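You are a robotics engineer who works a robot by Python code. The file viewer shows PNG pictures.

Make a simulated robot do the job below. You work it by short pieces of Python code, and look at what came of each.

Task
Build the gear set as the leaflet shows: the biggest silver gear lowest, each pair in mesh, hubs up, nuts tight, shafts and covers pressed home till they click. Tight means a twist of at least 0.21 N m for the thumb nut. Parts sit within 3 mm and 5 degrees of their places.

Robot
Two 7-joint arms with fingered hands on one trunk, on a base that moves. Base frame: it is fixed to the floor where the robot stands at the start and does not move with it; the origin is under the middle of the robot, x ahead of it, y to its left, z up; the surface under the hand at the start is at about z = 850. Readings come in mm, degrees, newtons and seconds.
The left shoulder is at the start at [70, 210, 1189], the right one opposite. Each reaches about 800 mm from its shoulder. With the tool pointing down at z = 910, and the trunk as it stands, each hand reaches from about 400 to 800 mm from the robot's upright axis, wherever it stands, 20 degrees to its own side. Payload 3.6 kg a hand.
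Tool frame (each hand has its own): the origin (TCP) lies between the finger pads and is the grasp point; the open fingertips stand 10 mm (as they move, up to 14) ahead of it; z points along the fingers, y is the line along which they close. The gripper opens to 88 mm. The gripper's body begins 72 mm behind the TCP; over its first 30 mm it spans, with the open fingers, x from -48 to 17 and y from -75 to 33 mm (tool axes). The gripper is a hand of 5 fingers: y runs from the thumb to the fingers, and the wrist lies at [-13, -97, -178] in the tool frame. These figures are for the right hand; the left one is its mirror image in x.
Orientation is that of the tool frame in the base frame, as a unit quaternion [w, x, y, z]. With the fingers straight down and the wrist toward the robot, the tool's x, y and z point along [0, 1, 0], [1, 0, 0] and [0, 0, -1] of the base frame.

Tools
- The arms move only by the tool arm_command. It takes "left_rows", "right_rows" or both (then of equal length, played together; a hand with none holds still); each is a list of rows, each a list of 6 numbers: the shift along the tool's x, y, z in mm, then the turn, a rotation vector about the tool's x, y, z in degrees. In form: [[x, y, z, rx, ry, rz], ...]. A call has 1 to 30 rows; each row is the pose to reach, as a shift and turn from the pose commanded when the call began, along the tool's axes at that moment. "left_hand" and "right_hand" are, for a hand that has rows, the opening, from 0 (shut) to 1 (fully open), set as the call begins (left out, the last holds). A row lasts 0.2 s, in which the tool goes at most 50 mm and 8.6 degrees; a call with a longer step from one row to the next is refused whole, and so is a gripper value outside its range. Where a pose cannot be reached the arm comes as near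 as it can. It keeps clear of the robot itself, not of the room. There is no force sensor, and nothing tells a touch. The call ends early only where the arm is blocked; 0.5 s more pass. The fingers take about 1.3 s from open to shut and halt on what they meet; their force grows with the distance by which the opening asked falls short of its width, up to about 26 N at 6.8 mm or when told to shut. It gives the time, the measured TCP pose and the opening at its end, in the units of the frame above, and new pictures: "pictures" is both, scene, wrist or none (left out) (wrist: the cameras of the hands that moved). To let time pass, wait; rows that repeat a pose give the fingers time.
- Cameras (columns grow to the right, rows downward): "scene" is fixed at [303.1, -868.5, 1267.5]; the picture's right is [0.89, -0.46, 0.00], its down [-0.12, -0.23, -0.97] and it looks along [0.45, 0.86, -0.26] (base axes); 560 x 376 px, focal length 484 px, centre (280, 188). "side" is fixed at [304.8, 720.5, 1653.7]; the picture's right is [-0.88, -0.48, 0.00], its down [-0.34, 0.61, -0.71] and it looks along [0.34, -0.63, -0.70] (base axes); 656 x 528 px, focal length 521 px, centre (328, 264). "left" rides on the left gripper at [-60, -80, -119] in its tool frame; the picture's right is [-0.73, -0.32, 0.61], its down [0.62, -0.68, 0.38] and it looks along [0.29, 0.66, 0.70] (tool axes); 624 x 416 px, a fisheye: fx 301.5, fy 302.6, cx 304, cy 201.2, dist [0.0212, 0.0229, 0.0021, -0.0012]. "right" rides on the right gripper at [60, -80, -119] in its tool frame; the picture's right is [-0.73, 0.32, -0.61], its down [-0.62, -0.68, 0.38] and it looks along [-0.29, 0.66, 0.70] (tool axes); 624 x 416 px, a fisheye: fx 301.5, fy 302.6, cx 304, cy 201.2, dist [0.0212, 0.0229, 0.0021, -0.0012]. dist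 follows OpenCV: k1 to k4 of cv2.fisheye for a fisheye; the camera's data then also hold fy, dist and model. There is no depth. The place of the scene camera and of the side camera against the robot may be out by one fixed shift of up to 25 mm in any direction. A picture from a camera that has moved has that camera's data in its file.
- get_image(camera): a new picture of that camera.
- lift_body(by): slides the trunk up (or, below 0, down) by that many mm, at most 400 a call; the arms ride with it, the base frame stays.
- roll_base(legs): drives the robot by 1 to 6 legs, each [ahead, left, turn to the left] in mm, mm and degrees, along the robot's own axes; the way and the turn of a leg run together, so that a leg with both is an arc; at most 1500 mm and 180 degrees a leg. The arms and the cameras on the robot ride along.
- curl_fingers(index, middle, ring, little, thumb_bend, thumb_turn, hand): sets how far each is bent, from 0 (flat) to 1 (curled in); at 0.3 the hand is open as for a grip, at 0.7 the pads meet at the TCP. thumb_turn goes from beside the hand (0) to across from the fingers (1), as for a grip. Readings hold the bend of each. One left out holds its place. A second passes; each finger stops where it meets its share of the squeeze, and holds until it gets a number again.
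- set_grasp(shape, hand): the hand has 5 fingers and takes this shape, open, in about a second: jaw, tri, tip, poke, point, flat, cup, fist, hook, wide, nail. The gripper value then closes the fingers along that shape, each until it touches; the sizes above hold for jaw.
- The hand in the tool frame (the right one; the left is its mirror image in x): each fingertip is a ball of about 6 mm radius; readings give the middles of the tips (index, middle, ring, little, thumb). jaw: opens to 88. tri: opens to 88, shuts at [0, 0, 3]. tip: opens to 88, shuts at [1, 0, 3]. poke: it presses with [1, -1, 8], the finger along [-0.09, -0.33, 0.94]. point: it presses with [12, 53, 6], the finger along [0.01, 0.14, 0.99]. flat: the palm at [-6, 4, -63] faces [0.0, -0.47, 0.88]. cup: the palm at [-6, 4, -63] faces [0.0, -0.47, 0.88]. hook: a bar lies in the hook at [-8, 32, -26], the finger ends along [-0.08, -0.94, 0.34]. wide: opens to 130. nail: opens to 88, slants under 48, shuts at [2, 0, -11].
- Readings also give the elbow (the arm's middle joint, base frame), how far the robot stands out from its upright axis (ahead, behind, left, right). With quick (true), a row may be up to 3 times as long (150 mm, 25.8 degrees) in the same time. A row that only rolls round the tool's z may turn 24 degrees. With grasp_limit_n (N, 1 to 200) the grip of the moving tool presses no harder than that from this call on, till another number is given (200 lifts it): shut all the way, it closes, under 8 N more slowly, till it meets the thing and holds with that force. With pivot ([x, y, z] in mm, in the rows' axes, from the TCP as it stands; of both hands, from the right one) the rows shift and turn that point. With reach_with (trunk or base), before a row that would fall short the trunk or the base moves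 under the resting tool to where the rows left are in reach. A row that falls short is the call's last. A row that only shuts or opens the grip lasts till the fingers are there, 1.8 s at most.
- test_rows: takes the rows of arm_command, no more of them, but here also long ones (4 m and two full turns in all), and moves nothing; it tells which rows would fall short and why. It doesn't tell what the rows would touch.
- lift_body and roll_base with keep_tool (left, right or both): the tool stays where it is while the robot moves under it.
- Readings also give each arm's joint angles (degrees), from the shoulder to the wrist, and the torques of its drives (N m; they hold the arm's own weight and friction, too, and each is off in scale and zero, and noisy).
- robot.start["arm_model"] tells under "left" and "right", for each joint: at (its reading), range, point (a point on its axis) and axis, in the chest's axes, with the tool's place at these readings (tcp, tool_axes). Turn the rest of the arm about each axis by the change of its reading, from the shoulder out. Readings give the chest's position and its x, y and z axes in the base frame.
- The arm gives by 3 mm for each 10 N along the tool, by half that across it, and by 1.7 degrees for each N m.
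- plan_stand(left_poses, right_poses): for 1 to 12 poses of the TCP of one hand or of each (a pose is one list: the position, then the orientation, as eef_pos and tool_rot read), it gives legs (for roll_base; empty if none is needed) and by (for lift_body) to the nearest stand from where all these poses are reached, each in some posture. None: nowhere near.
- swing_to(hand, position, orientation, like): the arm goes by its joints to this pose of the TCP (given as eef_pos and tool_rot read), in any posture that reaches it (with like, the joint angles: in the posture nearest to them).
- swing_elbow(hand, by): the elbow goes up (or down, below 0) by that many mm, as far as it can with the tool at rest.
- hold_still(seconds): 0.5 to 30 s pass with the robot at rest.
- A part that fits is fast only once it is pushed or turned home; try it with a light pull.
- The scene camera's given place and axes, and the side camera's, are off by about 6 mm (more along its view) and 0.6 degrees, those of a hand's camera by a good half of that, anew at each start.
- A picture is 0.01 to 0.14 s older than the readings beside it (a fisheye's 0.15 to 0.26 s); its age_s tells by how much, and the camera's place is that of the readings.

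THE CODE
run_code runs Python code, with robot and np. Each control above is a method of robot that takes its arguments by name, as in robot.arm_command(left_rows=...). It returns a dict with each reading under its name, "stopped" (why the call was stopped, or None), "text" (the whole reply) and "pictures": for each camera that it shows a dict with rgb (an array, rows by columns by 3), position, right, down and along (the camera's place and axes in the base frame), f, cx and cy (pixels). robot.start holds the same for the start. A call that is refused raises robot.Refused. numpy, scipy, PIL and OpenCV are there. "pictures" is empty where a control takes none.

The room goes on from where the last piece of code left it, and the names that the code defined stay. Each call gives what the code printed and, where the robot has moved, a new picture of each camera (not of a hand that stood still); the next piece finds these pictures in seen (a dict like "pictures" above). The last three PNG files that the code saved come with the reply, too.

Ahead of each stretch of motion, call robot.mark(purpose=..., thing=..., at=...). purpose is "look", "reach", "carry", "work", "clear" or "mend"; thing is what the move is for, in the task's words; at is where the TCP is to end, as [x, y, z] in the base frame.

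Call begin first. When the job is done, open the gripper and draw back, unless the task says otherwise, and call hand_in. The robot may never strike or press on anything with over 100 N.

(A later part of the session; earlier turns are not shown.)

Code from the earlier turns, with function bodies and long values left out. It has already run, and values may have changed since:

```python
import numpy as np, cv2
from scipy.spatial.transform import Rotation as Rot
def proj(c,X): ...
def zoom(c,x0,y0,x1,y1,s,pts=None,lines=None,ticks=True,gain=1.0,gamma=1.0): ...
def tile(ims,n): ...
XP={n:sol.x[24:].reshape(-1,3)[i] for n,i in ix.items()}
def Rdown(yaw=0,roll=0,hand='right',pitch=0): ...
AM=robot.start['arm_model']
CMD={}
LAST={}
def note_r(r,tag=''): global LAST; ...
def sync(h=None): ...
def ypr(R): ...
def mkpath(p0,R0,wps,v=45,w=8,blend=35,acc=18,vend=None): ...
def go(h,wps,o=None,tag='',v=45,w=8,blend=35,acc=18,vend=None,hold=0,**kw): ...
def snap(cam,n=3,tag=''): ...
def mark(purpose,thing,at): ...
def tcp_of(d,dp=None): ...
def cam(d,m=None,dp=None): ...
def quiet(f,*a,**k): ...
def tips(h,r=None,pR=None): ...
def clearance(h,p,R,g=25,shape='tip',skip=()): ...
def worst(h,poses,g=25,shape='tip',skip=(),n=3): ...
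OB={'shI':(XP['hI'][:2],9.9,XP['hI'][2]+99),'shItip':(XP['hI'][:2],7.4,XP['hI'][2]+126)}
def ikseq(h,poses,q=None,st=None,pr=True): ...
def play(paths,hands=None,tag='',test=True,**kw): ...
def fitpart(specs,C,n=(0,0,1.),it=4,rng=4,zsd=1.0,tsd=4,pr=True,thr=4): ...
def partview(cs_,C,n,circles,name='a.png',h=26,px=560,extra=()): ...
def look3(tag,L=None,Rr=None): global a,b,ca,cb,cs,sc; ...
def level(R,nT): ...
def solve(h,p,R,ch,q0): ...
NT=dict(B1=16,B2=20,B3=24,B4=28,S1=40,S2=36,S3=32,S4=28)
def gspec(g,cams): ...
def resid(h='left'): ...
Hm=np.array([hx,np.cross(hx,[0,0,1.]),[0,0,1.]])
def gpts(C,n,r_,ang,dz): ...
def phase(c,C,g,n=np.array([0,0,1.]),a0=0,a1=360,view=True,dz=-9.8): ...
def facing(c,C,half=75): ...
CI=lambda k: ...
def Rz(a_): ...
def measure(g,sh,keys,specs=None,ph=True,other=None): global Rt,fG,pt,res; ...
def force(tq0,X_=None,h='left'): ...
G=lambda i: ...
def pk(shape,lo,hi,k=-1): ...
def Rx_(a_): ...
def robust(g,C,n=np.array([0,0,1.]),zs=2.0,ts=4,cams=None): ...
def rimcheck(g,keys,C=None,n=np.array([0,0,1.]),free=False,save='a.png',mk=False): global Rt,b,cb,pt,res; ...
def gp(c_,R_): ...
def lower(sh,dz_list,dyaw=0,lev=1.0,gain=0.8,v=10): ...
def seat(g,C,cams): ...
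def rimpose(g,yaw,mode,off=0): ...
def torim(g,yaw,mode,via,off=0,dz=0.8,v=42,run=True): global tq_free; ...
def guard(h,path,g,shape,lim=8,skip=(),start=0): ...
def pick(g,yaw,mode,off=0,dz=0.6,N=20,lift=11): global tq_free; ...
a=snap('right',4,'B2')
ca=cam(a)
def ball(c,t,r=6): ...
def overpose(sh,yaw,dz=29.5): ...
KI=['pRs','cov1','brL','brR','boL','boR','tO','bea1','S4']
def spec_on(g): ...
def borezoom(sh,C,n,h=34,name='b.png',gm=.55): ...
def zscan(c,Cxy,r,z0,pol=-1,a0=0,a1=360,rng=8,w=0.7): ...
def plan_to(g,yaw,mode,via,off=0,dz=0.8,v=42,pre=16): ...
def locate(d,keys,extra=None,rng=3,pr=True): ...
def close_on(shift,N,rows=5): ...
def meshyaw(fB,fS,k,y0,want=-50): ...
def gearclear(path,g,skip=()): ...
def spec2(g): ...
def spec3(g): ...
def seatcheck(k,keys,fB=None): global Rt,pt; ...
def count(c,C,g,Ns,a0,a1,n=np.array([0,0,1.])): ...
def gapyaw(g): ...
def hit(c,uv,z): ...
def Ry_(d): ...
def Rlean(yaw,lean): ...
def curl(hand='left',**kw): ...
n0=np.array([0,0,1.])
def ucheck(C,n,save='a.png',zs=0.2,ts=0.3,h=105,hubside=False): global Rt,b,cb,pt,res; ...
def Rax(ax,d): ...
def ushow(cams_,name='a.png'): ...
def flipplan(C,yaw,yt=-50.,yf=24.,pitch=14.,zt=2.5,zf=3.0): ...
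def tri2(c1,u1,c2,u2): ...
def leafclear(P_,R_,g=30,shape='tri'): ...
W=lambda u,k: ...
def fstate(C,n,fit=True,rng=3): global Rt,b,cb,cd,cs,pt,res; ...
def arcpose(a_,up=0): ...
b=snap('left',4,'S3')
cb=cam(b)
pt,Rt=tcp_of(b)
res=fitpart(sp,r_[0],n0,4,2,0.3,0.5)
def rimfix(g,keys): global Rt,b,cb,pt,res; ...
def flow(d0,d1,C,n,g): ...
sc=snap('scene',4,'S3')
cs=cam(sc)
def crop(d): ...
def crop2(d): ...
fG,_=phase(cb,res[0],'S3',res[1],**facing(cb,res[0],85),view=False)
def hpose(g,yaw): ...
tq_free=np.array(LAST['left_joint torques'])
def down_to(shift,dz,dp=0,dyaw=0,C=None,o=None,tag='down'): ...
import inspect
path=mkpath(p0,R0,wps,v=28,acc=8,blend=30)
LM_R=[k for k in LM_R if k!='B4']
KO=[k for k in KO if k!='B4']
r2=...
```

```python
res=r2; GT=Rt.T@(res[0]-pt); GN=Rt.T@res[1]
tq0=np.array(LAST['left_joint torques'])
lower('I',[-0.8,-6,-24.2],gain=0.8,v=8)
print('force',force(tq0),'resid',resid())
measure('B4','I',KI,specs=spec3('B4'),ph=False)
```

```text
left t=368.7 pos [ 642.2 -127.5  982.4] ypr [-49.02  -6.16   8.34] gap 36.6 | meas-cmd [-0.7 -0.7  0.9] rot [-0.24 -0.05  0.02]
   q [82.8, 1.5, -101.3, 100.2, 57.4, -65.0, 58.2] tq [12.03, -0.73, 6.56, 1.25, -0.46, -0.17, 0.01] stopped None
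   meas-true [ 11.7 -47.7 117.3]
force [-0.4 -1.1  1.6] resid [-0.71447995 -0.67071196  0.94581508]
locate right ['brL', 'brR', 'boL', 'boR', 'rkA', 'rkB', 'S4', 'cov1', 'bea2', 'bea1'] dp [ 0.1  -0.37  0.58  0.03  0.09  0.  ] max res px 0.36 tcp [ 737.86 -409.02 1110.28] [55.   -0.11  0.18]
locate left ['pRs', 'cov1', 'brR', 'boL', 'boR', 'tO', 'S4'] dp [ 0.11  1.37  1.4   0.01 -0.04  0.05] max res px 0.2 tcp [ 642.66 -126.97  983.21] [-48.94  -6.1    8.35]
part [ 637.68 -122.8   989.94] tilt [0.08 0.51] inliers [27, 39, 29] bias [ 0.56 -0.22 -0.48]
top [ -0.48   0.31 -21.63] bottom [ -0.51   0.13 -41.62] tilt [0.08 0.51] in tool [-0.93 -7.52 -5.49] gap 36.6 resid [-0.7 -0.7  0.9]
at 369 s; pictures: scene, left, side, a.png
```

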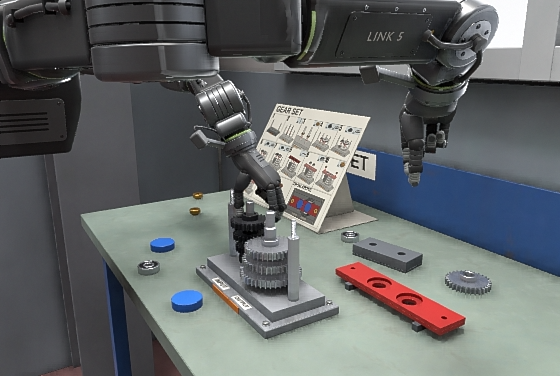

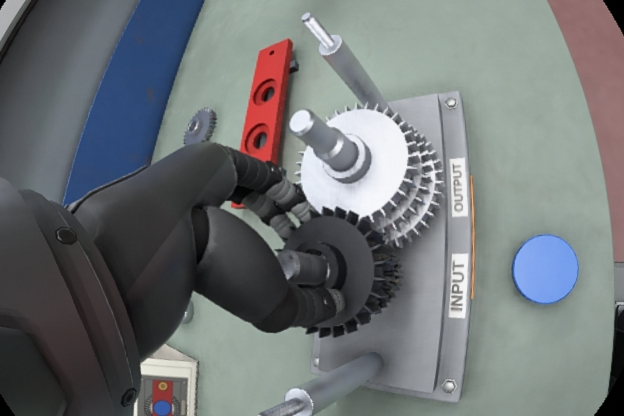

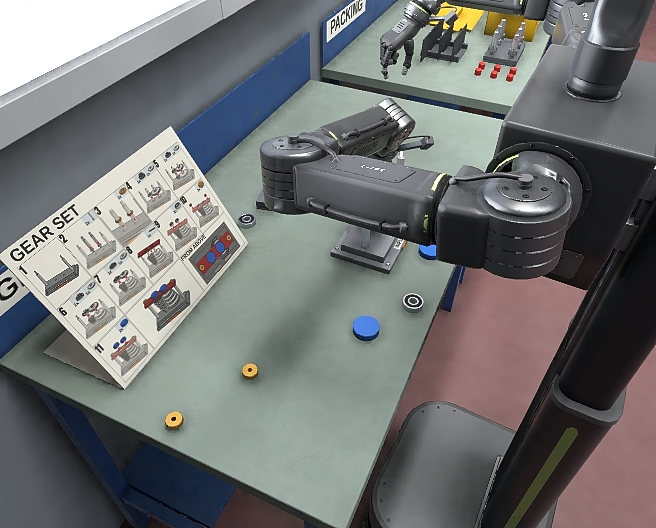

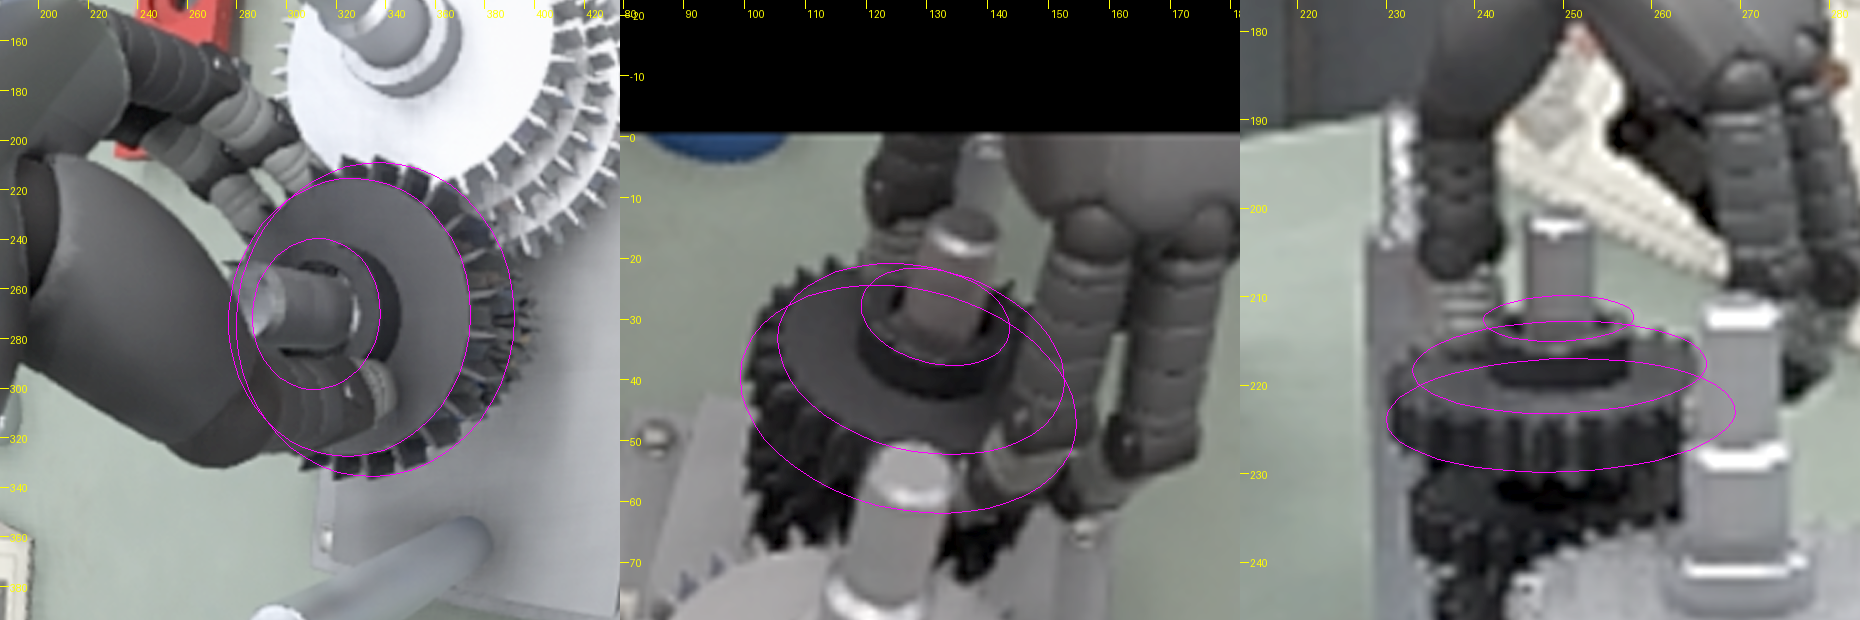

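```python
def simcam(h,P_,R_):
    c0=cb if h=='left' else ca; d=b if h=='left' else a
    p_,Rr_=tcp_of(d); c=dict(c0)
    c['position']=P_+R_@Rr_.T@(np.array(c0['position'])-p_)
    for k in('right','down','along'): c[k]=R_@Rr_.T@np.array(c0[k])
    return c
print(cb.keys())
for P_,yw in [((660,30,1060),-70),((650,10,1050),-60),((670,20,1040),-75),((680,0,1040),-60),((690,20,1030),-70)]:
    R_=Rdown(yw); P_=np.array(P_,float); c=simcam('left',P_,R_)
    q,e,m=solve('left',P_,R_,np.array(LAST['chest position']),LAST['left_joint angles'])
    print(P_,yw,'cam',np.round(c['position']),'q',q.round(),round(e,1),round(m,1))
    print('   ',{k:proj(c,XP[k]).round().tolist() for k in('tO','tI','pLt','pRt','cov1','brL','brR','S4')})
```

```text
dict_keys(['position', 'right', 'down', 'along', 'f', 'cx', 'cy', 'fy', 'dist', 'model', 'age_s', 'rgb', 'std', 'cam', 'tag', 'r', 'id', 'tr', 'dp', 'o'])
[ 660.   30. 1060.] -70 cam [ 575.   83. 1182.] q [ 88.  40. -95. 123.  75. -50.  18.] 0.0 20.8
    {'tO': [337.0, 61.0], 'tI': [351.0, 101.0], 'pLt': [367.0, 156.0], 'pRt': [323.0, 30.0], 'cov1': [499.0, 124.0], 'brL': [293.0, 178.0], 'brR': [284.0, 98.0], 'S4': [230.0, 165.0]}
[ 650.   10. 1050.] -60 cam [ 557.   48. 1172.] q [ 89.  35. -99. 126.  61. -52.  41.] 0.0 17.8
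    {'tO': [356.0, 55.0], 'tI': [363.0, 105.0], 'pLt': [367.0, 176.0], 'pRt': [348.0, 16.0], 'cov1': [527.0, 145.0], 'brL': [303.0, 165.0], 'brR': [307.0, 77.0], 'S4': [244.0, 140.0]}
[ 670.   20. 1040.] -75 cam [ 590.   81. 1162.] q [ 85.  37. -95. 118.  77. -48.   8.] 0.0 26.1
    {'tO': [320.0, 57.0], 'tI': [338.0, 94.0], 'pLt': [360.0, 147.0], 'pRt': [304.0, 29.0], 'cov1': [493.0, 114.0], 'brL': [281.0, 187.0], 'brR': [268.0, 107.0], 'S4': [215.0, 179.0]}
[ 680.    0. 1040.] -60 cam [ 587.   38. 1162.] q [ 88.  32. -99. 119.  63. -50.  36.] 0.0 25.3
    {'tO': [380.0, 41.0], 'tI': [393.0, 93.0], 'pLt': [406.0, 171.0], 'pRt': [368.0, 2.0], 'cov1': [556.0, 141.0], 'brL': [315.0, 162.0], 'brR': [316.0, 70.0], 'S4': [249.0, 137.0]}
[ 690.   20. 1030.] -70 cam [ 605.   73. 1152.] q [ 85.  36. -97. 115.  74. -46.  13.] 0.0 29.3
    {'tO': [347.0, 31.0], 'tI': [366.0, 68.0], 'pLt': [390.0, 124.0], 'pRt': [331.0, 2.0], 'cov1': [524.0, 104.0], 'brL': [297.0, 166.0], 'brR': [286.0, 84.0], 'S4': [228.0, 156.0]}
at 369 s; pictures: none, as the robot has not moved
```

```python
p0,R0=CMD['left']
PL=np.array([650,30,1065.]); RL=Rdown(-60)
play({'left':[(p0+[0,0,-1.5],R0),(p0+[0,0,-2.5],R0)]},None,'seat B4')
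mark('clear','black gear 4',PL.tolist())
p0,R0=CMD['left']
OB['B4']=(XP['hI'][:2],35,884.35+92.3)
path=[(p0,R0)]*3+mkpath(p0,R0,[(p0+[0,0,85],R0),(PL,RL)],v=35,acc=10,blend=15)
print(len(path)); guard('left',path,57,'tri',lim=3,skip=('B4','B3','S3'),start=5)
play({'left':path},{'left':0.64},'release B4')
look3('seat',L=['pRs','cov1','brL','brR','boL','boR','tO','tI','S4','pLs']); pt,Rt=tcp_of(b)
r_=seat('B4',CI(3),[cb,ca])
fB4,im2=phase(cb,CI(3),'B4',**facing(cb,CI(3),80)); fB4r,im3=phase(ca,CI(3),'B4',**facing(ca,CI(3),80))
partview([cb,ca,cs],CI(3),n0,[(15,0),(NT['B4']*1.25-3.125,-9.8),(35,-22)],'a.png',h=70,px=620)
tile([im2,im3],2).save('b.png')
```

```text
left t=369.2 pos [ 642.2 -127.1  981.1] ypr [-49.01  -6.19   8.44] gap 36.5 | meas-cmd [-0.7 -0.3  2.1] rot [-0.13 -0.01  0.02]
   q [82.6, 1.4, -101.5, 100.1, 57.1, -64.9, 58.3] tq [11.25, -2.05, 6.3, 1.42, -0.19, 0.01, 0.07] stopped None
   meas-true [ 11.8 -47.5 118.5]
13
clear [('shOtip', np.float64(25.2), 0, [-7.0, 57.0, 3.0]), ('studL', np.float64(38.5), 0, [-0.0, -57.0, 3.0]), ('shO', np.float64(40.1), 0, [-7.0, 57.0, 3.0]), ('shItip', np.float64(46.6), 2, [-7.0, 57.0, 3.0])]
left t=373.7 pos [ 649.8   29.5 1062.7] ypr [-5.998e+01  3.600e-01 -2.000e-02] gap 56.6 | meas-cmd [-0.2 -0.5 -2.3] rot [-0.02 -0.36  0.02]
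   q [90.4, 39.7, -98.0, 129.6, 62.2, -52.8, 39.1] tq [11.09, -0.26, 6.2, 1.24, -0.2, 0.21, 0.0] stopped None
   meas-true [  6.6 -43.4 107.2]
locate right ['brL', 'brR', 'boL', 'boR', 'rkA', 'rkB', 'S4', 'cov1', 'bea2', 'bea1'] dp [ 0.19 -0.3   0.42  0.02  0.09  0.01] max res px 0.57 tcp [ 737.75 -408.6  1110.27] [55.01 -0.1   0.17]
locate left ['pRs', 'cov1', 'brL', 'brR', 'boL', 'boR', 'tO', 'pLs'] dp [ 0.57  0.29  0.39 -0.07 -0.01  0.02] max res px 1.25 tcp [ 649.58   29.75 1064.  ] [-59.92   0.44  -0.11]
part [ 637.91 -122.69  986.52] tilt [-0.18  0.69] inliers [51, 44, 32] bias [0.09 0.08 0.46]
B4 off seat [-0.19  0.43  0.17]
B4 phase 0.46 pitch 13.85 score 2.08
B4 phase 0.0 pitch 13.85 score 0.84
at 374 s; pictures: scene, left, side, a.png, b.png
```

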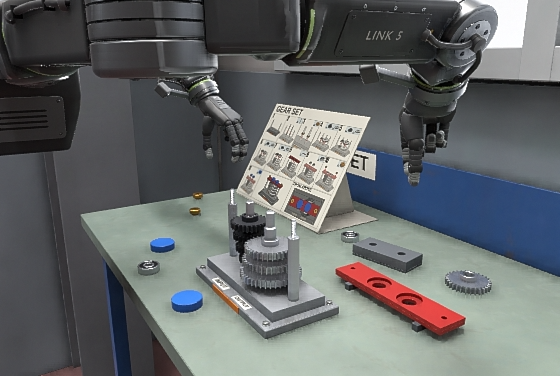

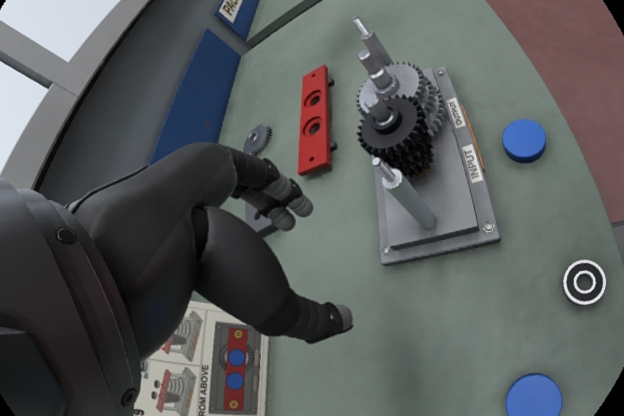

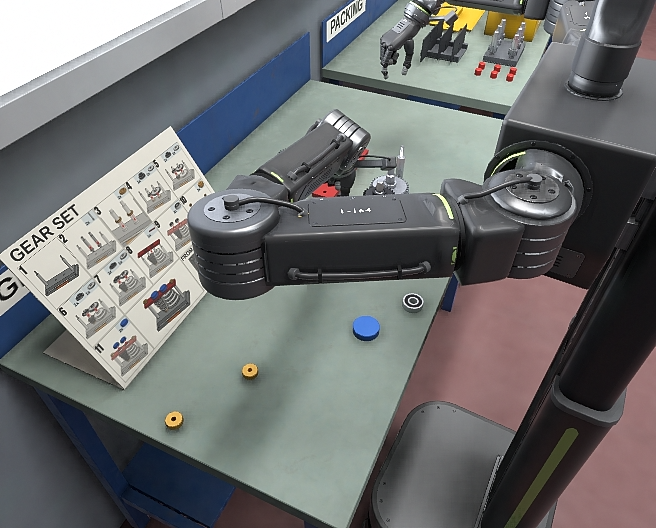

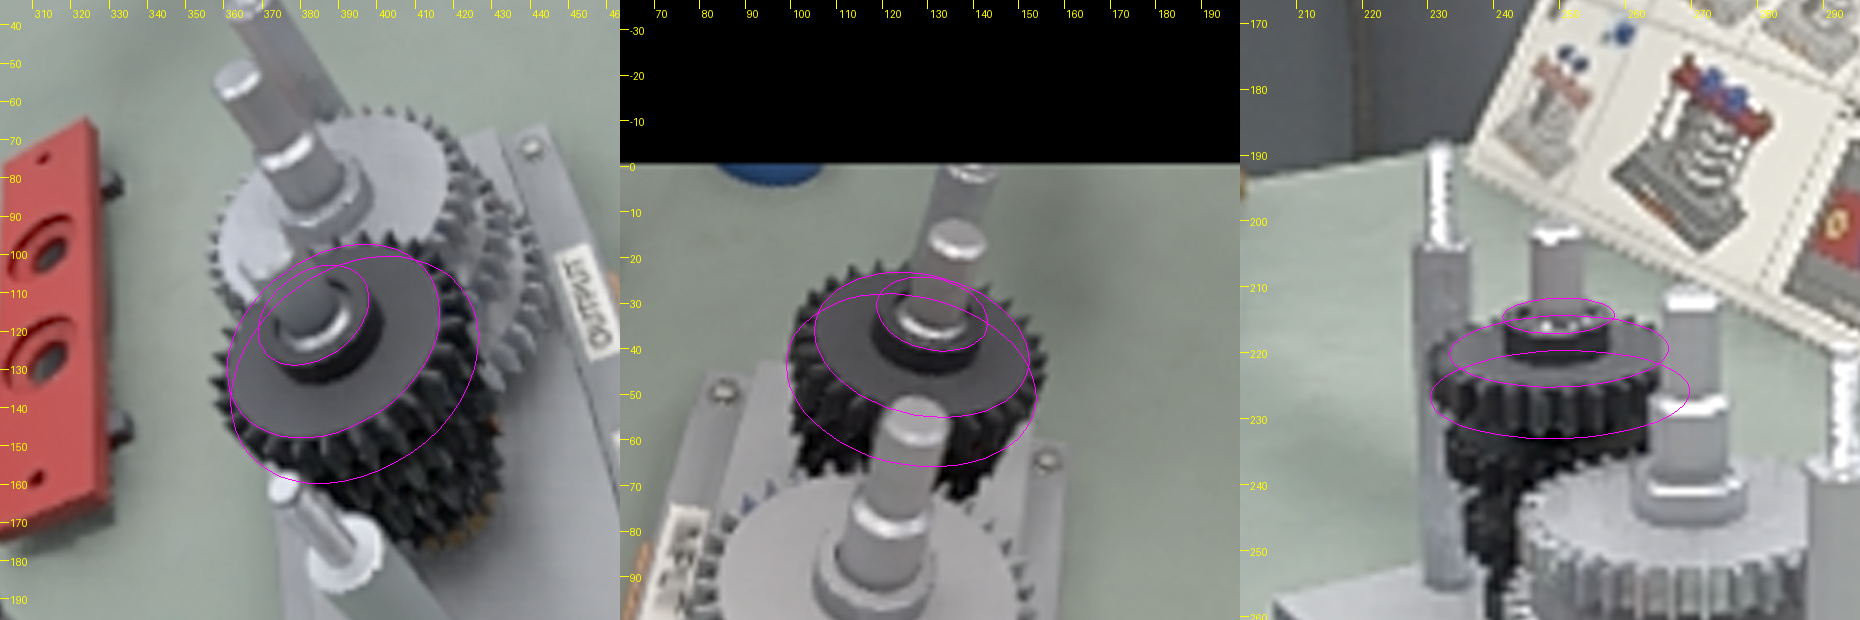

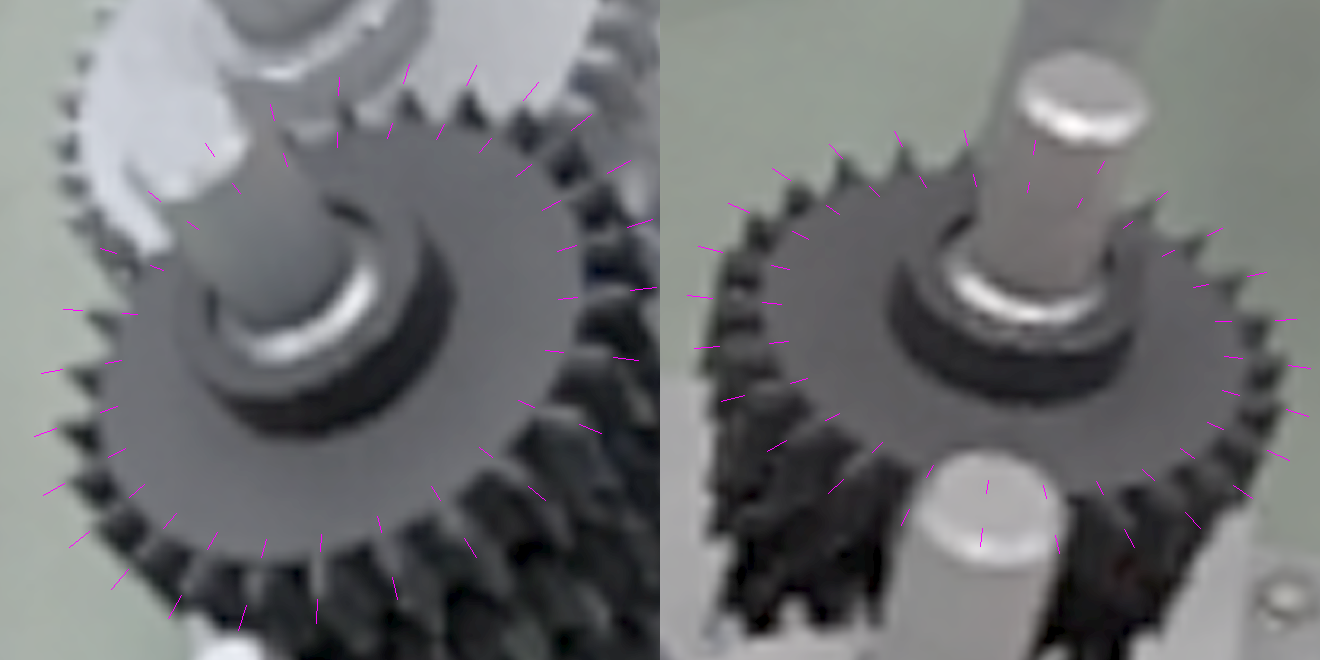

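```python
fB4=0.5
HH='right'
def other(h): return 'left' if h=='right' else 'right'
def setH():
    global Hm
    R_=CMD[HH][1]; hx=np.cross([0,0,1.],R_[:,1]); hx/=np.linalg.norm(hx); Hm=np.array([hx,np.cross(hx,[0,0,1.]),[0,0,1.]])
LM_L2=['cov1','brL','brR','boL','boR','tO','bea1','pLs','cov2','pRs']
def look3(tag,L=None,Rr=None):
    """b, cb: the working hand (landmarks L); a, ca: the other hand (landmarks Rr)"""
    global a,b,sc,ca,cb,cs,pt,Rt
    a=snap(other(HH),4,tag); b=snap(HH,4,tag); sc=snap('scene',2,tag)
    locate(a,Rr or (LM_L2 if HH=='right' else LM_R)); locate(b,L or (LM_R if HH=='right' else LM_L2)); ca,cb,cs=cam(a),cam(b),cam(sc)
    pt,Rt=tcp_of(b); setH()
def rimcheck(g,keys,C=None,n=np.array([0,0,1.]),free=False,save='a.png'):
    global b,cb,pt,Rt,res
    b=snap(HH,4,g); locate(b,keys); cb=cam(b); pt,Rt=tcp_of(b); setH()
    C=XP[g] if C is None else C
    zs,ts=(2.0,4) if free else (0.2,0.3)
    res=robust(g,C,n,zs,ts)
    T=tips(HH,pR=(pt,Rt))-res[0]
    print('in tool',(Rt.T@(res[0]-pt)).round(2),'n',np.degrees(Hm@res[1])[:2].round(1),'| tips (r,x,h over bottom)',[(round(float(np.hypot(*t[:2])),1),round(float(Hm[0]@t),1),round(float(t@res[1]+20),1)) for t in T[[0,1,4]]],'gap',LAST[HH+'_finger_gap'],'vis-cmd',(pt-CMD[HH][0]).round(1))
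    rr=NT[g]*1.25; u=proj(cb,res[0]-[0,0,10]); h=int(rr*2+35)
    im=zoom(cb,int(u[0])-h,int(u[1])-h,int(u[0])+h,int(u[1])+h,320/h,lines=[proj(cb,gpts(res[0],res[1],rr-3.125,np.arange(0,361,6),-9.8)),proj(cb,gpts(res[0],res[1],10.35,np.arange(0,361,6),0))],gamma=.6 if g[0]=='B' else .9)
    if save: im.save(save)
    return im
def rimfix(g,keys):
    global b,cb,pt,Rt,res
    b=snap(HH,4,g); locate(b,keys); cb=cam(b); pt,Rt=tcp_of(b); setH()
    r_=robust(g,XP[g],n0,0.2,0.3); c_=np.array(cb['position']); C=c_+(r_[0]-c_)*(872.4-c_[2])/(r_[0][2]-c_[2]); res=(C,n0)
    T=tips(HH,pR=(pt,Rt))-C
    print('on bench: in tool',(Rt.T@(C-pt)).round(2),'tips (r,x,h)',[(round(float(np.hypot(*t[:2])),1),round(float(Hm[0]@t),1),round(float(t[2]+20),1)) for t in T[[0,1,4]]],'tcp z',pt[2].round(1),LAST[HH+'_eef_pos'][2])
def overpose(sh,yaw,dz=29.5):
    R0=CMD[HH][1]; Rv=level(R0,GN); Rv=Rz(yaw-ypr(Rv)[0])@Rv
    return XP['t'+sh]+[0,0,dz]-Rv@GT,Rv
def measure(g,sh,keys,specs=None,ph=True):
    global res,fG
    look3(g,L=keys)
    sp=specs or (lambda:gspec(g,[cb]))
    res=quiet(fitpart,sp(),pt+Rt@GT,Rt@GN,4,2.5,0.7,3); res=fitpart(sp(),res[0],res[1],4,1.5,0.7,3)
    top=res[0]-XP['t'+sh]; bot=top-20*res[1]
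    print('top',top.round(2),'bottom',bot.round(2),'tilt',np.degrees(res[1][:2]).round(2),'in tool',(Rt.T@(res[0]-pt)).round(2),'gap',LAST[HH+'_finger_gap'],'resid',resid(HH).round(1))
    rr=NT[g]*1.25
    partview([cb,ca,cs],res[0],res[1],[(15,0),(rr-3.125,-9.8),(rr+2.5,-22)],'a.png',h=rr+20,px=620)
    if ph:
        fG,im=phase(cb,res[0],g,res[1],**facing(cb,res[0],80)); f2,im2=phase(ca,res[0],g,res[1],**facing(ca,res[0],80)); tile([im,im2],2).save('b.png')
def lower(sh,dz_list,dyaw=0,lev=1.0,gain=0.8,v=10):
    p0,R0=CMD[HH]; Rl_=level(R0,GN)
    Rn_=Rz(dyaw)@Rot.from_rotvec(Rot.from_matrix(Rl_@R0.T).as_rotvec()*lev).as_matrix()@R0
    G0=p0+R0@GT; top=res[0]-XP['t'+sh]; mid=top-8*res[1]
    Gm=G0-8*(R0@GN); Gm=Gm-np.r_[mid[:2],0]*gain
    def P_(dz): return Gm+8*(Rn_@GN)+[0,0,dz-top[2]]-Rn_@GT
    wps=[(P_(min(top[2]-3,24)),Rn_)]+[(P_(dz),Rn_) for dz in dz_list] if top[2]>22 else [(P_(dz),Rn_) for dz in dz_list]
    return go(HH,wps,None,'lower',v=v,acc=4,blend=3,hold=1)
def down_to(shift,dz,dp=0,dyaw=0,C=None,o=None,tag='down'):
    p0,R0=CMD[HH]; s=shift[0]*Hm[0]+shift[1]*Hm[1]; R1=Rz(dyaw)@R0@Rx_(dp); P1=p0+s
    if C is not None:
        c_=np.r_[C[:2],0]+np.r_[(p0-pt)[:2],0]; P1=c_+Rz(dyaw)@(P1-c_)
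    path=mkpath(p0,R0,[(P1+[0,0,-dz*0.45],R1),(P1+[0,0,-dz],R1)],v=10,acc=5,blend=3)
    play({HH:path},None if o is None else {HH:o},tag)
    print('resid',resid(HH).round(1),'force',force(tq_free,h=HH))
ch=np.array(LAST['chest position']); q0=np.array(LAST['right_joint angles']); print(ch,AM['right']['range'])
for yw in(-70,-60,-50,-40,-30,-20):
    P_,R_,o_,sk=hpose('S4',yw); q,e,m=solve('right',P_,R_,ch,[70,10,-90,50,70,-50,0]); print('S4',yw,P_.round(),q.round(),round(e,1),round(m,1))
for yw in(-30,-15,0,15,30,45):
    for z in(983,1040):
        R_=Rdown(yw)@Rx_(11); q,e,m=solve('right',np.array([647,-193,z]),R_,ch,[80,30,-90,110,70,-50,0]); print('hO',yw,z,q.round(),round(e,1),round(m,1))
for nm,P_ in(('bridge',(820,-301,870)),('over',(640,-158,1035)),('set',(640,-158,995))):
    for pit in(0,-10,10):
        q,e,m=solve('right',np.array(P_,float),Rdown(4)@Rx_(pit),ch,[80,30,-90,110,70,-50,0]); print(nm,pit,q.round(),round(e,1),round(m,1))
```

```text
[ 256.6   25.3 1278.3] [[-66.0, 170.0], [-23.0, 147.0], [-147.0, 147.0], [2.0, 144.0], [-164.0, 164.0], [-81.0, 81.0], [-172.0, 172.0]]
S4 -70 [ 986. -320.  868.] [ 68.  13. -81.  11.  52. -52.  82.] 51.0 -3.9
S4 -60 [ 987. -319.  868.] [ 68.  13. -81.  11.  53. -48.  72.] 47.0 -3.9
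S4 -50 [ 987. -319.  868.] [ 68.  14. -80.  11.  55. -45.  61.] 43.9 -3.9
S4 -40 [ 988. -318.  868.] [ 68.  15. -81.  11.  60. -42.  49.] 41.6 -3.9
S4 -30 [ 989. -317.  868.] [ 67.  15. -80.  11.  64. -39.  36.] 40.5 -3.9
S4 -20 [ 989. -316.  868.] [ 67.  16. -79.  11.  69. -37.  23.] 40.4 -3.9
hO -30 983 [  95.   59. -120.  135.   49.  -80.  115.] 0.0 1.0
hO -30 1040 [ 112.   59. -125.  138.   60.  -80.  113.] 0.0 1.0
hO -15 983 [ 74.  66. -96. 136.  44. -80.  91.] 0.0 1.0
hO -15 1040 [  97.   66. -108.  139.   56.  -80.   92.] 0.0 1.0
hO 0 983 [ 68.  69. -89. 135.  45. -73.  73.] 0.0 8.2
hO 0 1040 [ 77.  71. -87. 138.  56. -78.  71.] 0.0 3.1
hO 15 983 [ 70.  71. -91. 134.  50. -64.  56.] 0.0 10.3
hO 15 1040 [ 79.  73. -88. 137.  60. -70.  53.] 0.0 7.0
hO 30 983 [ 72.  73. -93. 131.  57. -57.  37.] 0.0 12.6
hO 30 1040 [ 80.  75. -89. 135.  67. -63.  34.] 0.0 9.4
hO 45 983 [ 74.  73. -95. 128.  67. -53.  15.] 0.0 15.5
hO 45 1040 [ 81.  75. -90. 132.  76. -60.  14.] 0.0 12.5
bridge 0 [ 54.  57. -82.  84.  46. -35.  43.] 0.0 45.7
bridge -10 [ 38.  58. -64.  89.  27. -31.  51.] 0.0 50.0
bridge 10 [ 64.  53. -91.  78.  63. -42.  33.] 0.0 39.4
over 0 [ 71.  66. -87. 143.  41. -78.  77.] 11.3 1.0
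over -10 [ 69.  68. -89. 143.  31. -74.  79.] 30.1 1.0
over 10 [ 76.  65. -87. 140.  53. -80.  74.] 0.0 1.0
set 0 [ 60.  66. -86. 143.  28. -76.  79.] 0.4 1.0
set -10 [ 55.  67. -87. 143.  14. -73.  83.] 15.2 1.0
set 10 [ 68.  64. -88. 138.  44. -77.  75.] 0.0 3.7
at 374 s; pictures: none, as the robot has not moved
```

```python
def st(bx,by,z): return np.array([bx+2.5,by-2.5,z])
for bx,by,z in[(298,28,1278),(298,28,1230),(298,28,1190),(300,-20,1230),(300,-60,1230),(300,-60,1190)]:
    out=[]
    for yw in(-40,-20,0,15):
        P_,R_,o_,sk=hpose('S4',yw); q,e,m=solve('right',P_,R_,st(bx,by,z),[70,10,-90,50,70,-50,0]); out.append((yw,int(q[3]),round(e),round(m)))
    print((bx,by,z),out)
print()
for bx,by,z in[(240,28,1278),(230,28,1320),(240,-20,1278),(240,-60,1278),(240,-60,1310),(220,-60,1278),(220,-100,1278),(240,-100,1278)]:
    s=st(bx,by,z); out=[]
    for nm,P_,R_ in(('hO0',(647,-193,1040),Rdown(0)@Rx_(11)),('hO20',(647,-193,1040),Rdown(20)@Rx_(11)),('over',(640,-158,1035),Rdown(4)),('bridge',(820,-301,870),Rdown(4)),('bea2',(929,-26,862),Rdown(25)),('tO',(643,-193,1025),Rdown(25))):
        q,e,m=solve('right',np.array(P_,float),R_,s,[80,30,-90,110,70,-50,0]); out.append((nm,int(q[3]),round(e),round(m)))
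    q,e,m=solve('left',PL+[0,0,0],RL,s,LAST['left_joint angles']); out.append(('L',int(q[3]),round(e),round(m)))
    print((bx,by,z),out)
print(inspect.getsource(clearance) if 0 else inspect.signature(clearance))
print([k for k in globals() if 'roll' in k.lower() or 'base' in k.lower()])
```

```text
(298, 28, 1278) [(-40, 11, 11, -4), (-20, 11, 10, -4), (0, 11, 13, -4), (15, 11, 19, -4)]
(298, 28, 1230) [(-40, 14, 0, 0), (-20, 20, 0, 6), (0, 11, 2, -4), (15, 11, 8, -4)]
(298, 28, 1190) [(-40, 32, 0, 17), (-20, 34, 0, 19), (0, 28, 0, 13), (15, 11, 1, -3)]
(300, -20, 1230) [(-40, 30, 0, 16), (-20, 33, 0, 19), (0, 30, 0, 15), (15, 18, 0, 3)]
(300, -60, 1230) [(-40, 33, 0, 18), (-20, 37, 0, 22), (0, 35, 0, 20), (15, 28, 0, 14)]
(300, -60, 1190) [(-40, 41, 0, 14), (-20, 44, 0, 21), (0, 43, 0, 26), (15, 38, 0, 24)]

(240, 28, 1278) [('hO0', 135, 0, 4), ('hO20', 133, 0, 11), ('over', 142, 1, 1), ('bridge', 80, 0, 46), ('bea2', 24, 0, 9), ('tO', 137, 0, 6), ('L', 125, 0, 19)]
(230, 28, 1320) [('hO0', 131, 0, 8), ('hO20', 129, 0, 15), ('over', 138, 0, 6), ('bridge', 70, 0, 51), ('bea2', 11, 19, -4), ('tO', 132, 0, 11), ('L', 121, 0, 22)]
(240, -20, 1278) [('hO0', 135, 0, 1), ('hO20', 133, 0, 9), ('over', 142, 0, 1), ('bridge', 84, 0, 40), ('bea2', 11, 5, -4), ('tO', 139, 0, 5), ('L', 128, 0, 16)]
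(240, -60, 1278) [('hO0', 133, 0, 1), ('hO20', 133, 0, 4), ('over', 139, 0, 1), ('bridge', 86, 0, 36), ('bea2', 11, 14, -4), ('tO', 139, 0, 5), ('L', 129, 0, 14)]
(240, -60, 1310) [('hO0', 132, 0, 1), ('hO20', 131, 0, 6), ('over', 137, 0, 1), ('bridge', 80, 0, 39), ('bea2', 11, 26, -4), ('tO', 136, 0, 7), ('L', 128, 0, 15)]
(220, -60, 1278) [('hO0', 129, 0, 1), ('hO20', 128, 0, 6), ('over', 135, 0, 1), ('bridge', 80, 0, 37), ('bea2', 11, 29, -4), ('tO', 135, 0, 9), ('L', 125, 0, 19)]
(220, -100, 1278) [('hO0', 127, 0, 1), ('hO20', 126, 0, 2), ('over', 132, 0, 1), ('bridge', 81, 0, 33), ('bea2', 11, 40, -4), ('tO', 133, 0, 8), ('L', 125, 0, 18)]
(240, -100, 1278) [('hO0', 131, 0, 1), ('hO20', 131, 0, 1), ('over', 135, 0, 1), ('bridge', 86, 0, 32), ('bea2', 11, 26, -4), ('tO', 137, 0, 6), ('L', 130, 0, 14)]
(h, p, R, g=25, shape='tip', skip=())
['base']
at 374 s; pictures: none, as the robot has not moved
```

```python
P_,R_,o_,sk=hpose('S4',-20); print(P_,o_,sk)
mark('reach','silver gear 4',P_.tolist())
r=robot.roll_base(legs=[[44,0,0]]); note_r(r,'roll'); print(r['stopped'],r['robot x, y, heading'])
r=robot.lift_body(by=-80); note_r(r,'lift'); print(r['stopped'],r['chest position'])
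r=robot.set_grasp(shape='tri',hand='right'); note_r(r,'shape')
sync()
print(CMD['left'][0],CMD['right'][0],LAST['left_eef_pos'],LAST['right_eef_pos'])
p0,R0=CMD['right']
path=mkpath(p0,R0,[(P_+[-25,-10,70],R_),(P_+[0,0,30],R_)],v=45,w=8,acc=12,blend=25)
print(len(path),worst('right',path,72,'tri',n=3))
_=ikseq('right',[path[len(path)//2],path[-1],(P_,R_)])
```

```text
[ 989.27687757 -316.18400152  868.40456754] 0.8181818181818182 3.042956521739133
None [296.3, 26.3, 0.1]
None [301.0, 25.7, 1197.3]
[693.2  30.1 984.5] [ 782.  -409.4 1029.3] [693.2, 30.1, 984.5] [782.0, -409.4, 1029.3]
14 [('table', np.float64(22.5), 13, [7.0, 72.0, 3.0]), ('studR', np.float64(163.0), 5, [66.0, -95.0, -140.0]), ('foot', np.float64(165.9), 7, [0.0, -72.0, 3.0])]
    [ 902. -355.  970.] [  96.   60. -107.   77.   91.  -50.   13.] err 0.0 margin 31.0 elbow [ 548. -434. 1208.] wrist [ 831. -380. 1158.]
    [ 989. -316.  898.] [  85.   30. -109.   39.   90.  -52.   34.] err 0.0 margin 29.0 elbow [ 646. -314. 1166.] wrist [ 929. -308. 1092.]
    [ 989. -316.  868.] [  81.   28. -108.   33.   91.  -49.   31.] err 0.0 margin 31.0 elbow [ 648. -301. 1146.] wrist [ 929. -307. 1062.]
at 378 s; pictures: scene, right, left, side
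```

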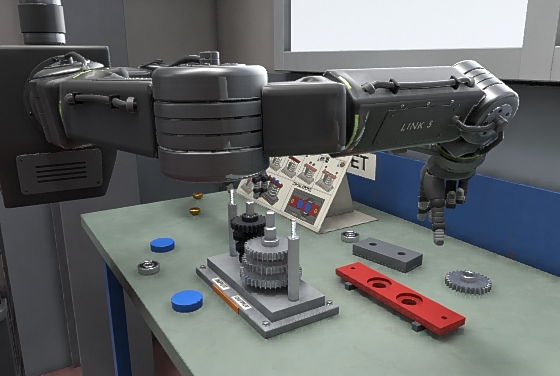

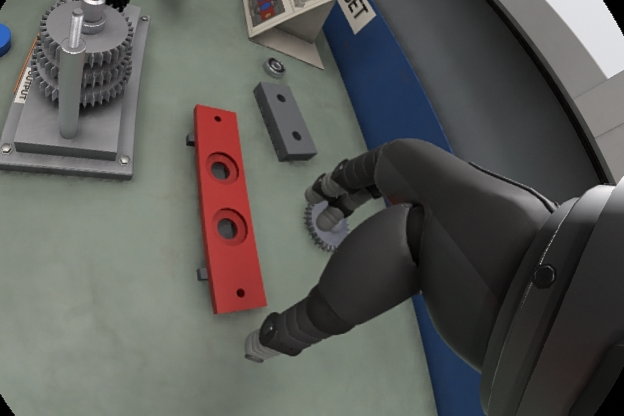

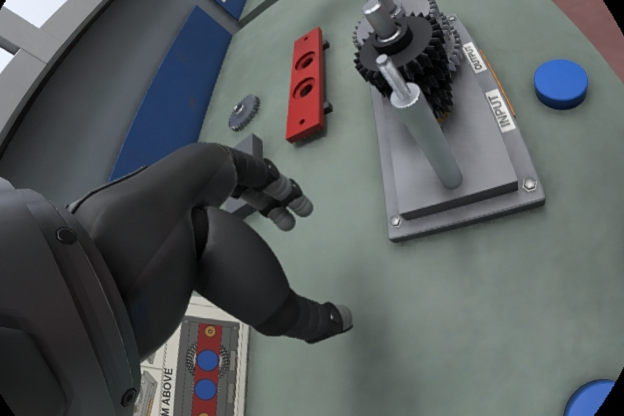

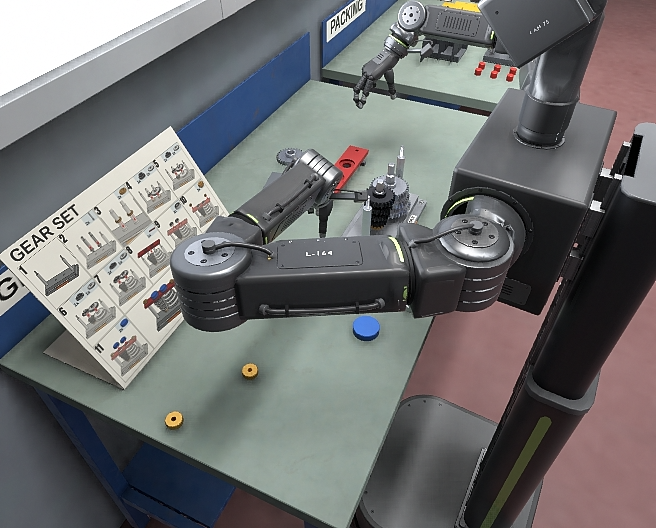

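```python
look3('br1',L=['brL','brR','boL','boR','rkA','rkB','bea2','pRs'],Rr=['cov1','brL','brR','boL','boR','pLs','S4','tI'])
dBR1=b; dBL1=a
path=mkpath(p0,R0,[(P_+[-25,-10,75],R_),(P_+[0,0,32],R_)],v=45,w=8,acc=12,blend=25)
guard('right',path,72,'tri')
play({'right':path},{'right':o_},'to S4')
print(LAST['right_elbow'],LAST['chest position'])
KS4=['rkA','rkB','bea2','brL','boL','boR','brR']
im=rimcheck('S4',KS4)
count(cb,res[0],'S4',[28,29,30,31,32],**facing(cb,res[0],80))
NT['S4']=30
d=gapyaw('S4')
```

```text
locate left ['cov1', 'brL', 'brR', 'boL', 'boR', 'pLs'] dp [ 0.97  0.42 -0.69 -0.01 -0.02  0.  ] max res px 0.23 tcp [693.46  29.94 984.02] [-60.     0.5   -0.09]
locate right ['brL', 'brR', 'boL', 'boR', 'rkA', 'rkB', 'bea2', 'pRs'] dp [-1.08 -0.18  0.71 -0.05  0.06  0.01] max res px 0.28 tcp [ 781.46 -408.97 1029.63] [5.487e+01 1.000e-02 1.200e-01]
clear [('table', np.float64(24.5), 13, [7.0, 72.0, 3.0]), ('studR', np.float64(164.5), 5, [66.0, -95.0, -140.0]), ('foot', np.float64(168.0), 7, [0.0, -72.0, 3.0]), ('plate', np.float64(177.3), 7, [0.0, -72.0, 3.0])]
right t=385.1 pos [ 988.1 -315.2  902.5] ypr [-20.12 -10.81   4.04] gap 71.9 | meas-cmd [-1.2  1.   2.1] rot [ 0.13  0.08 -0.14]
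   q [87.0, 31.1, -111.0, 41.5, 90.4, -51.4, 35.7] tq [16.19, 0.38, 3.47, -1.82, -0.14, 0.45, 0.04] stopped None
   meas-true [133.8 149.2 -83. ]
[642.3, -320.9, 1173.8] [303.3, 25.7, 1199.2]
locate right ['rkB'] dp [-0.17 -0.42 -0.11 -0.02 -0.    0.03] max res px 0.05 tcp [ 988.63 -315.32  902.58] [-20.06 -10.87   3.98]
part [ 983.6  -313.74  872.55] tilt [-0.29  0.27] inliers [65, 41, 57] bias [-0.01  0.06  0.2 ]
in tool [-0.26  0.88 30.48] n [ 0.1 -0.4] | tips (r,x,h over bottom) [(45.2, 7.1, 37.8), (45.8, -6.1, 37.4), (37.3, 0.1, 56.1)] gap 71.9 vis-cmd [-0.7  0.9  2.2]
S4 [(28, '-0.03'), (29, '0.64'), (30, '3.14'), (31, '1.15'), (32, '0.0')]
S4 phase 0.2 pitch 12.0 score 3.14
hand dir -20.0 turn 2.2
at 385 s; pictures: scene, right, side, a.png
```

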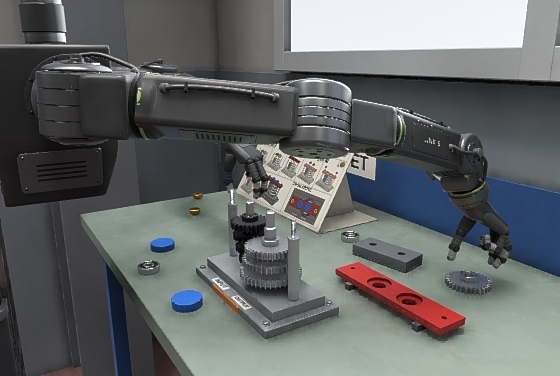

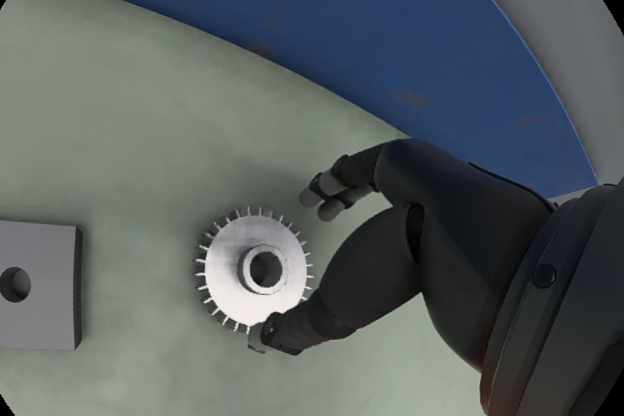

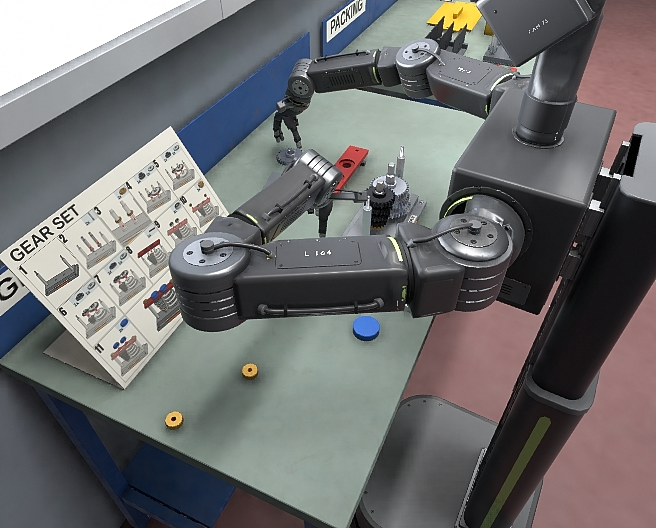

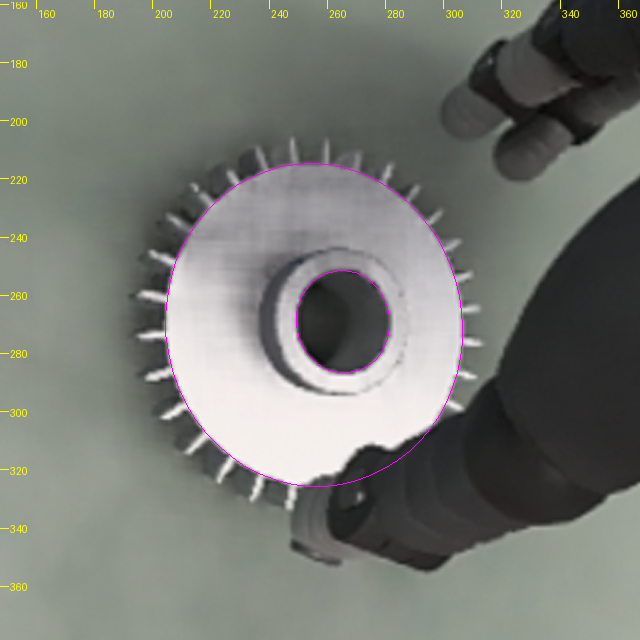

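```python
tq_free=np.array(LAST['right_joint torques'])
XP['S4'][:2]=res[0][:2]
down_to((-0.4,2.2),32.0,dyaw=d,C=res[0])
print(LAST['right_elbow'])
rimfix('S4',KS4); im=rimcheck('S4',KS4); d=gapyaw('S4')
```

```text
right t=387.3 pos [ 992.2 -317.3  867.5] ypr [-17.99 -10.71   3.4 ] gap 72.7 | meas-cmd [ 0.9 -0.3 -0.9] rot [-0.11 -0.16 -0.18]
   q [81.5, 27.9, -108.3, 33.6, 91.8, -48.0, 28.9] tq [15.37, 2.06, 1.96, -1.19, -0.08, 0.04, 0.04] stopped None
   meas-true [136.8 149.  -86. ]
resid [ 0.9 -0.3 -0.9] force [2.2 0.8 0.6]
[647.5, -304.3, 1147.8]
no landmarks: readings only
part [ 982.43 -314.21  873.64] tilt [0.04 0.22] inliers [58, 26, 41] bias [-0.05  0.48  0.01]
on bench: in tool [ -0.27 -10.41  -2.29] tips (r,x,h) [(49.8, 7.0, 4.0), (50.6, -6.7, 3.7), (32.9, 0.2, 21.2)] tcp z 868.1 867.5
no landmarks: readings only
part [ 982.42 -314.18  873.68] tilt [0.06 0.22] inliers [58, 25, 41] bias [-0.05  0.43 -0.  ]
in tool [  0.33 -11.1   -3.46] n [ 0.2 -0. ] | tips (r,x,h over bottom) [(50.1, 6.4, 2.8), (51.1, -7.3, 2.3), (32.4, -0.4, 19.9)] gap 72.7 vis-cmd [ 0.7 -0.6 -0.3]
S4 phase 0.4 pitch 12.0 score 2.45
hand dir -17.8 turn 0.2
at 387 s; pictures: scene, right, side, a.png
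```

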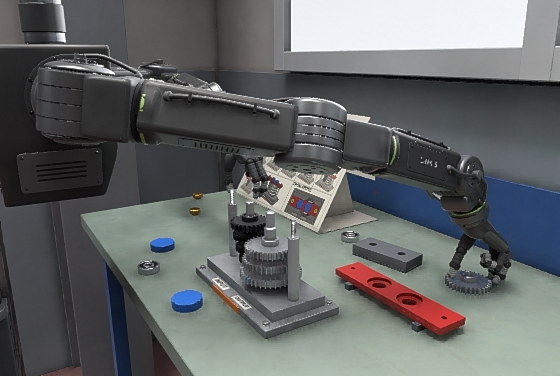

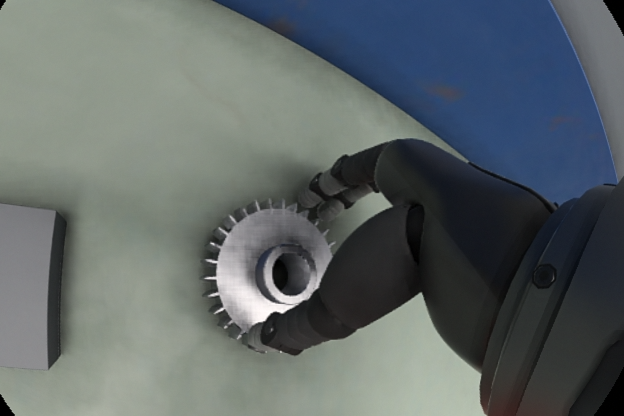

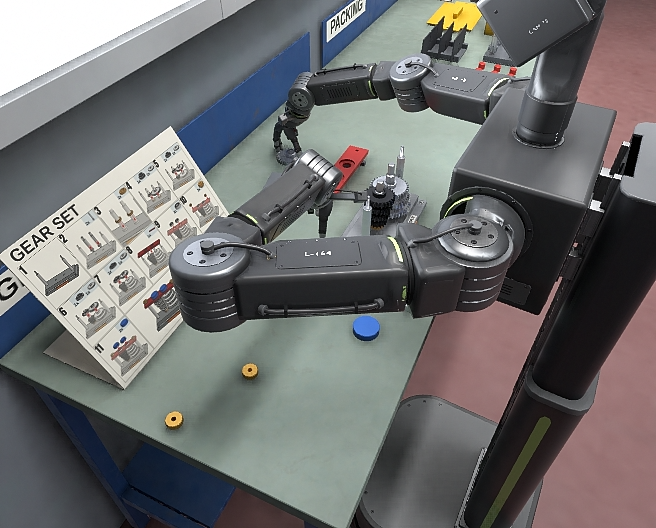

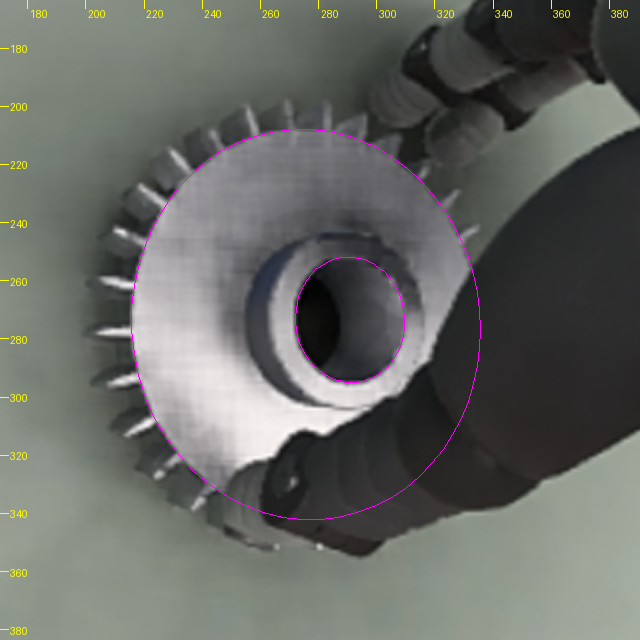

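```python
p0,R0=CMD['right']
play({'right':[(p0+[0,0,-d_],R0) for d_ in (0,0.5,1,1.3,1.3,1.3,1.3,1.3)]},{'right':0.0},'close',grasp_limit_n=24)
print(LAST['right_finger_gap'],LAST['right_fingertips'],'force',force(tq_free,h='right'), 'resid',resid('right'))
rimfix('S4',KS4)
im=rimcheck('S4',KS4,free=True)
```

```text
right t=391.7 pos [ 991.6 -317.2  865.7] ypr [-18.   -10.87   3.43] gap 0.1 | meas-cmd [ 0.3 -0.2 -1.4] rot [-0.08 -0.   -0.18]
   q [81.4, 27.7, -108.2, 33.4, 91.8, -48.2, 28.9] tq [17.26, 0.42, 3.2, -1.57, 0.01, 0.4, 0.06] stopped None
   meas-true [136.2 149.1 -86.5]
0.1 [[7.2, 9.8, 1.9], [-7.0, -2.3, 0.1], [-21.4, -5.9, -51.3], [-30.9, -6.1, -55.6], [3.4, 8.7, -1.5]] force [ 1.2 -0.5 -2.1] resid [ 0.29379109 -0.15673128 -1.40456754]
no landmarks: readings only
part [ 978.4  -311.83  872.37] tilt [-0.15  1.13] inliers [9, 9, 6] bias [ 0.13  0.02 -0.05]
on bench: in tool [  1.26 -15.34  -2.98] tips (r,x,h) [(24.4, 5.8, 10.2), (14.7, -8.3, 14.4), (23.4, 2.0, 13.8)] tcp z 866.4 865.7
no landmarks: readings only
part [ 978.41 -311.97  871.89] tilt [-0.4   1.25] inliers [8, 10, 7] bias [ 0.06  0.05 -0.04]
in tool [  1.11 -15.18  -2.49] n [ 1.1 -0.8] | tips (r,x,h over bottom) [(24.4, 6.0, 10.5), (14.6, -8.2, 14.6), (23.3, 2.2, 14.0)] gap 0.1 vis-cmd [ 0.4 -0.4 -0.7]
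at 392 s; pictures: scene, right, side, a.png
```

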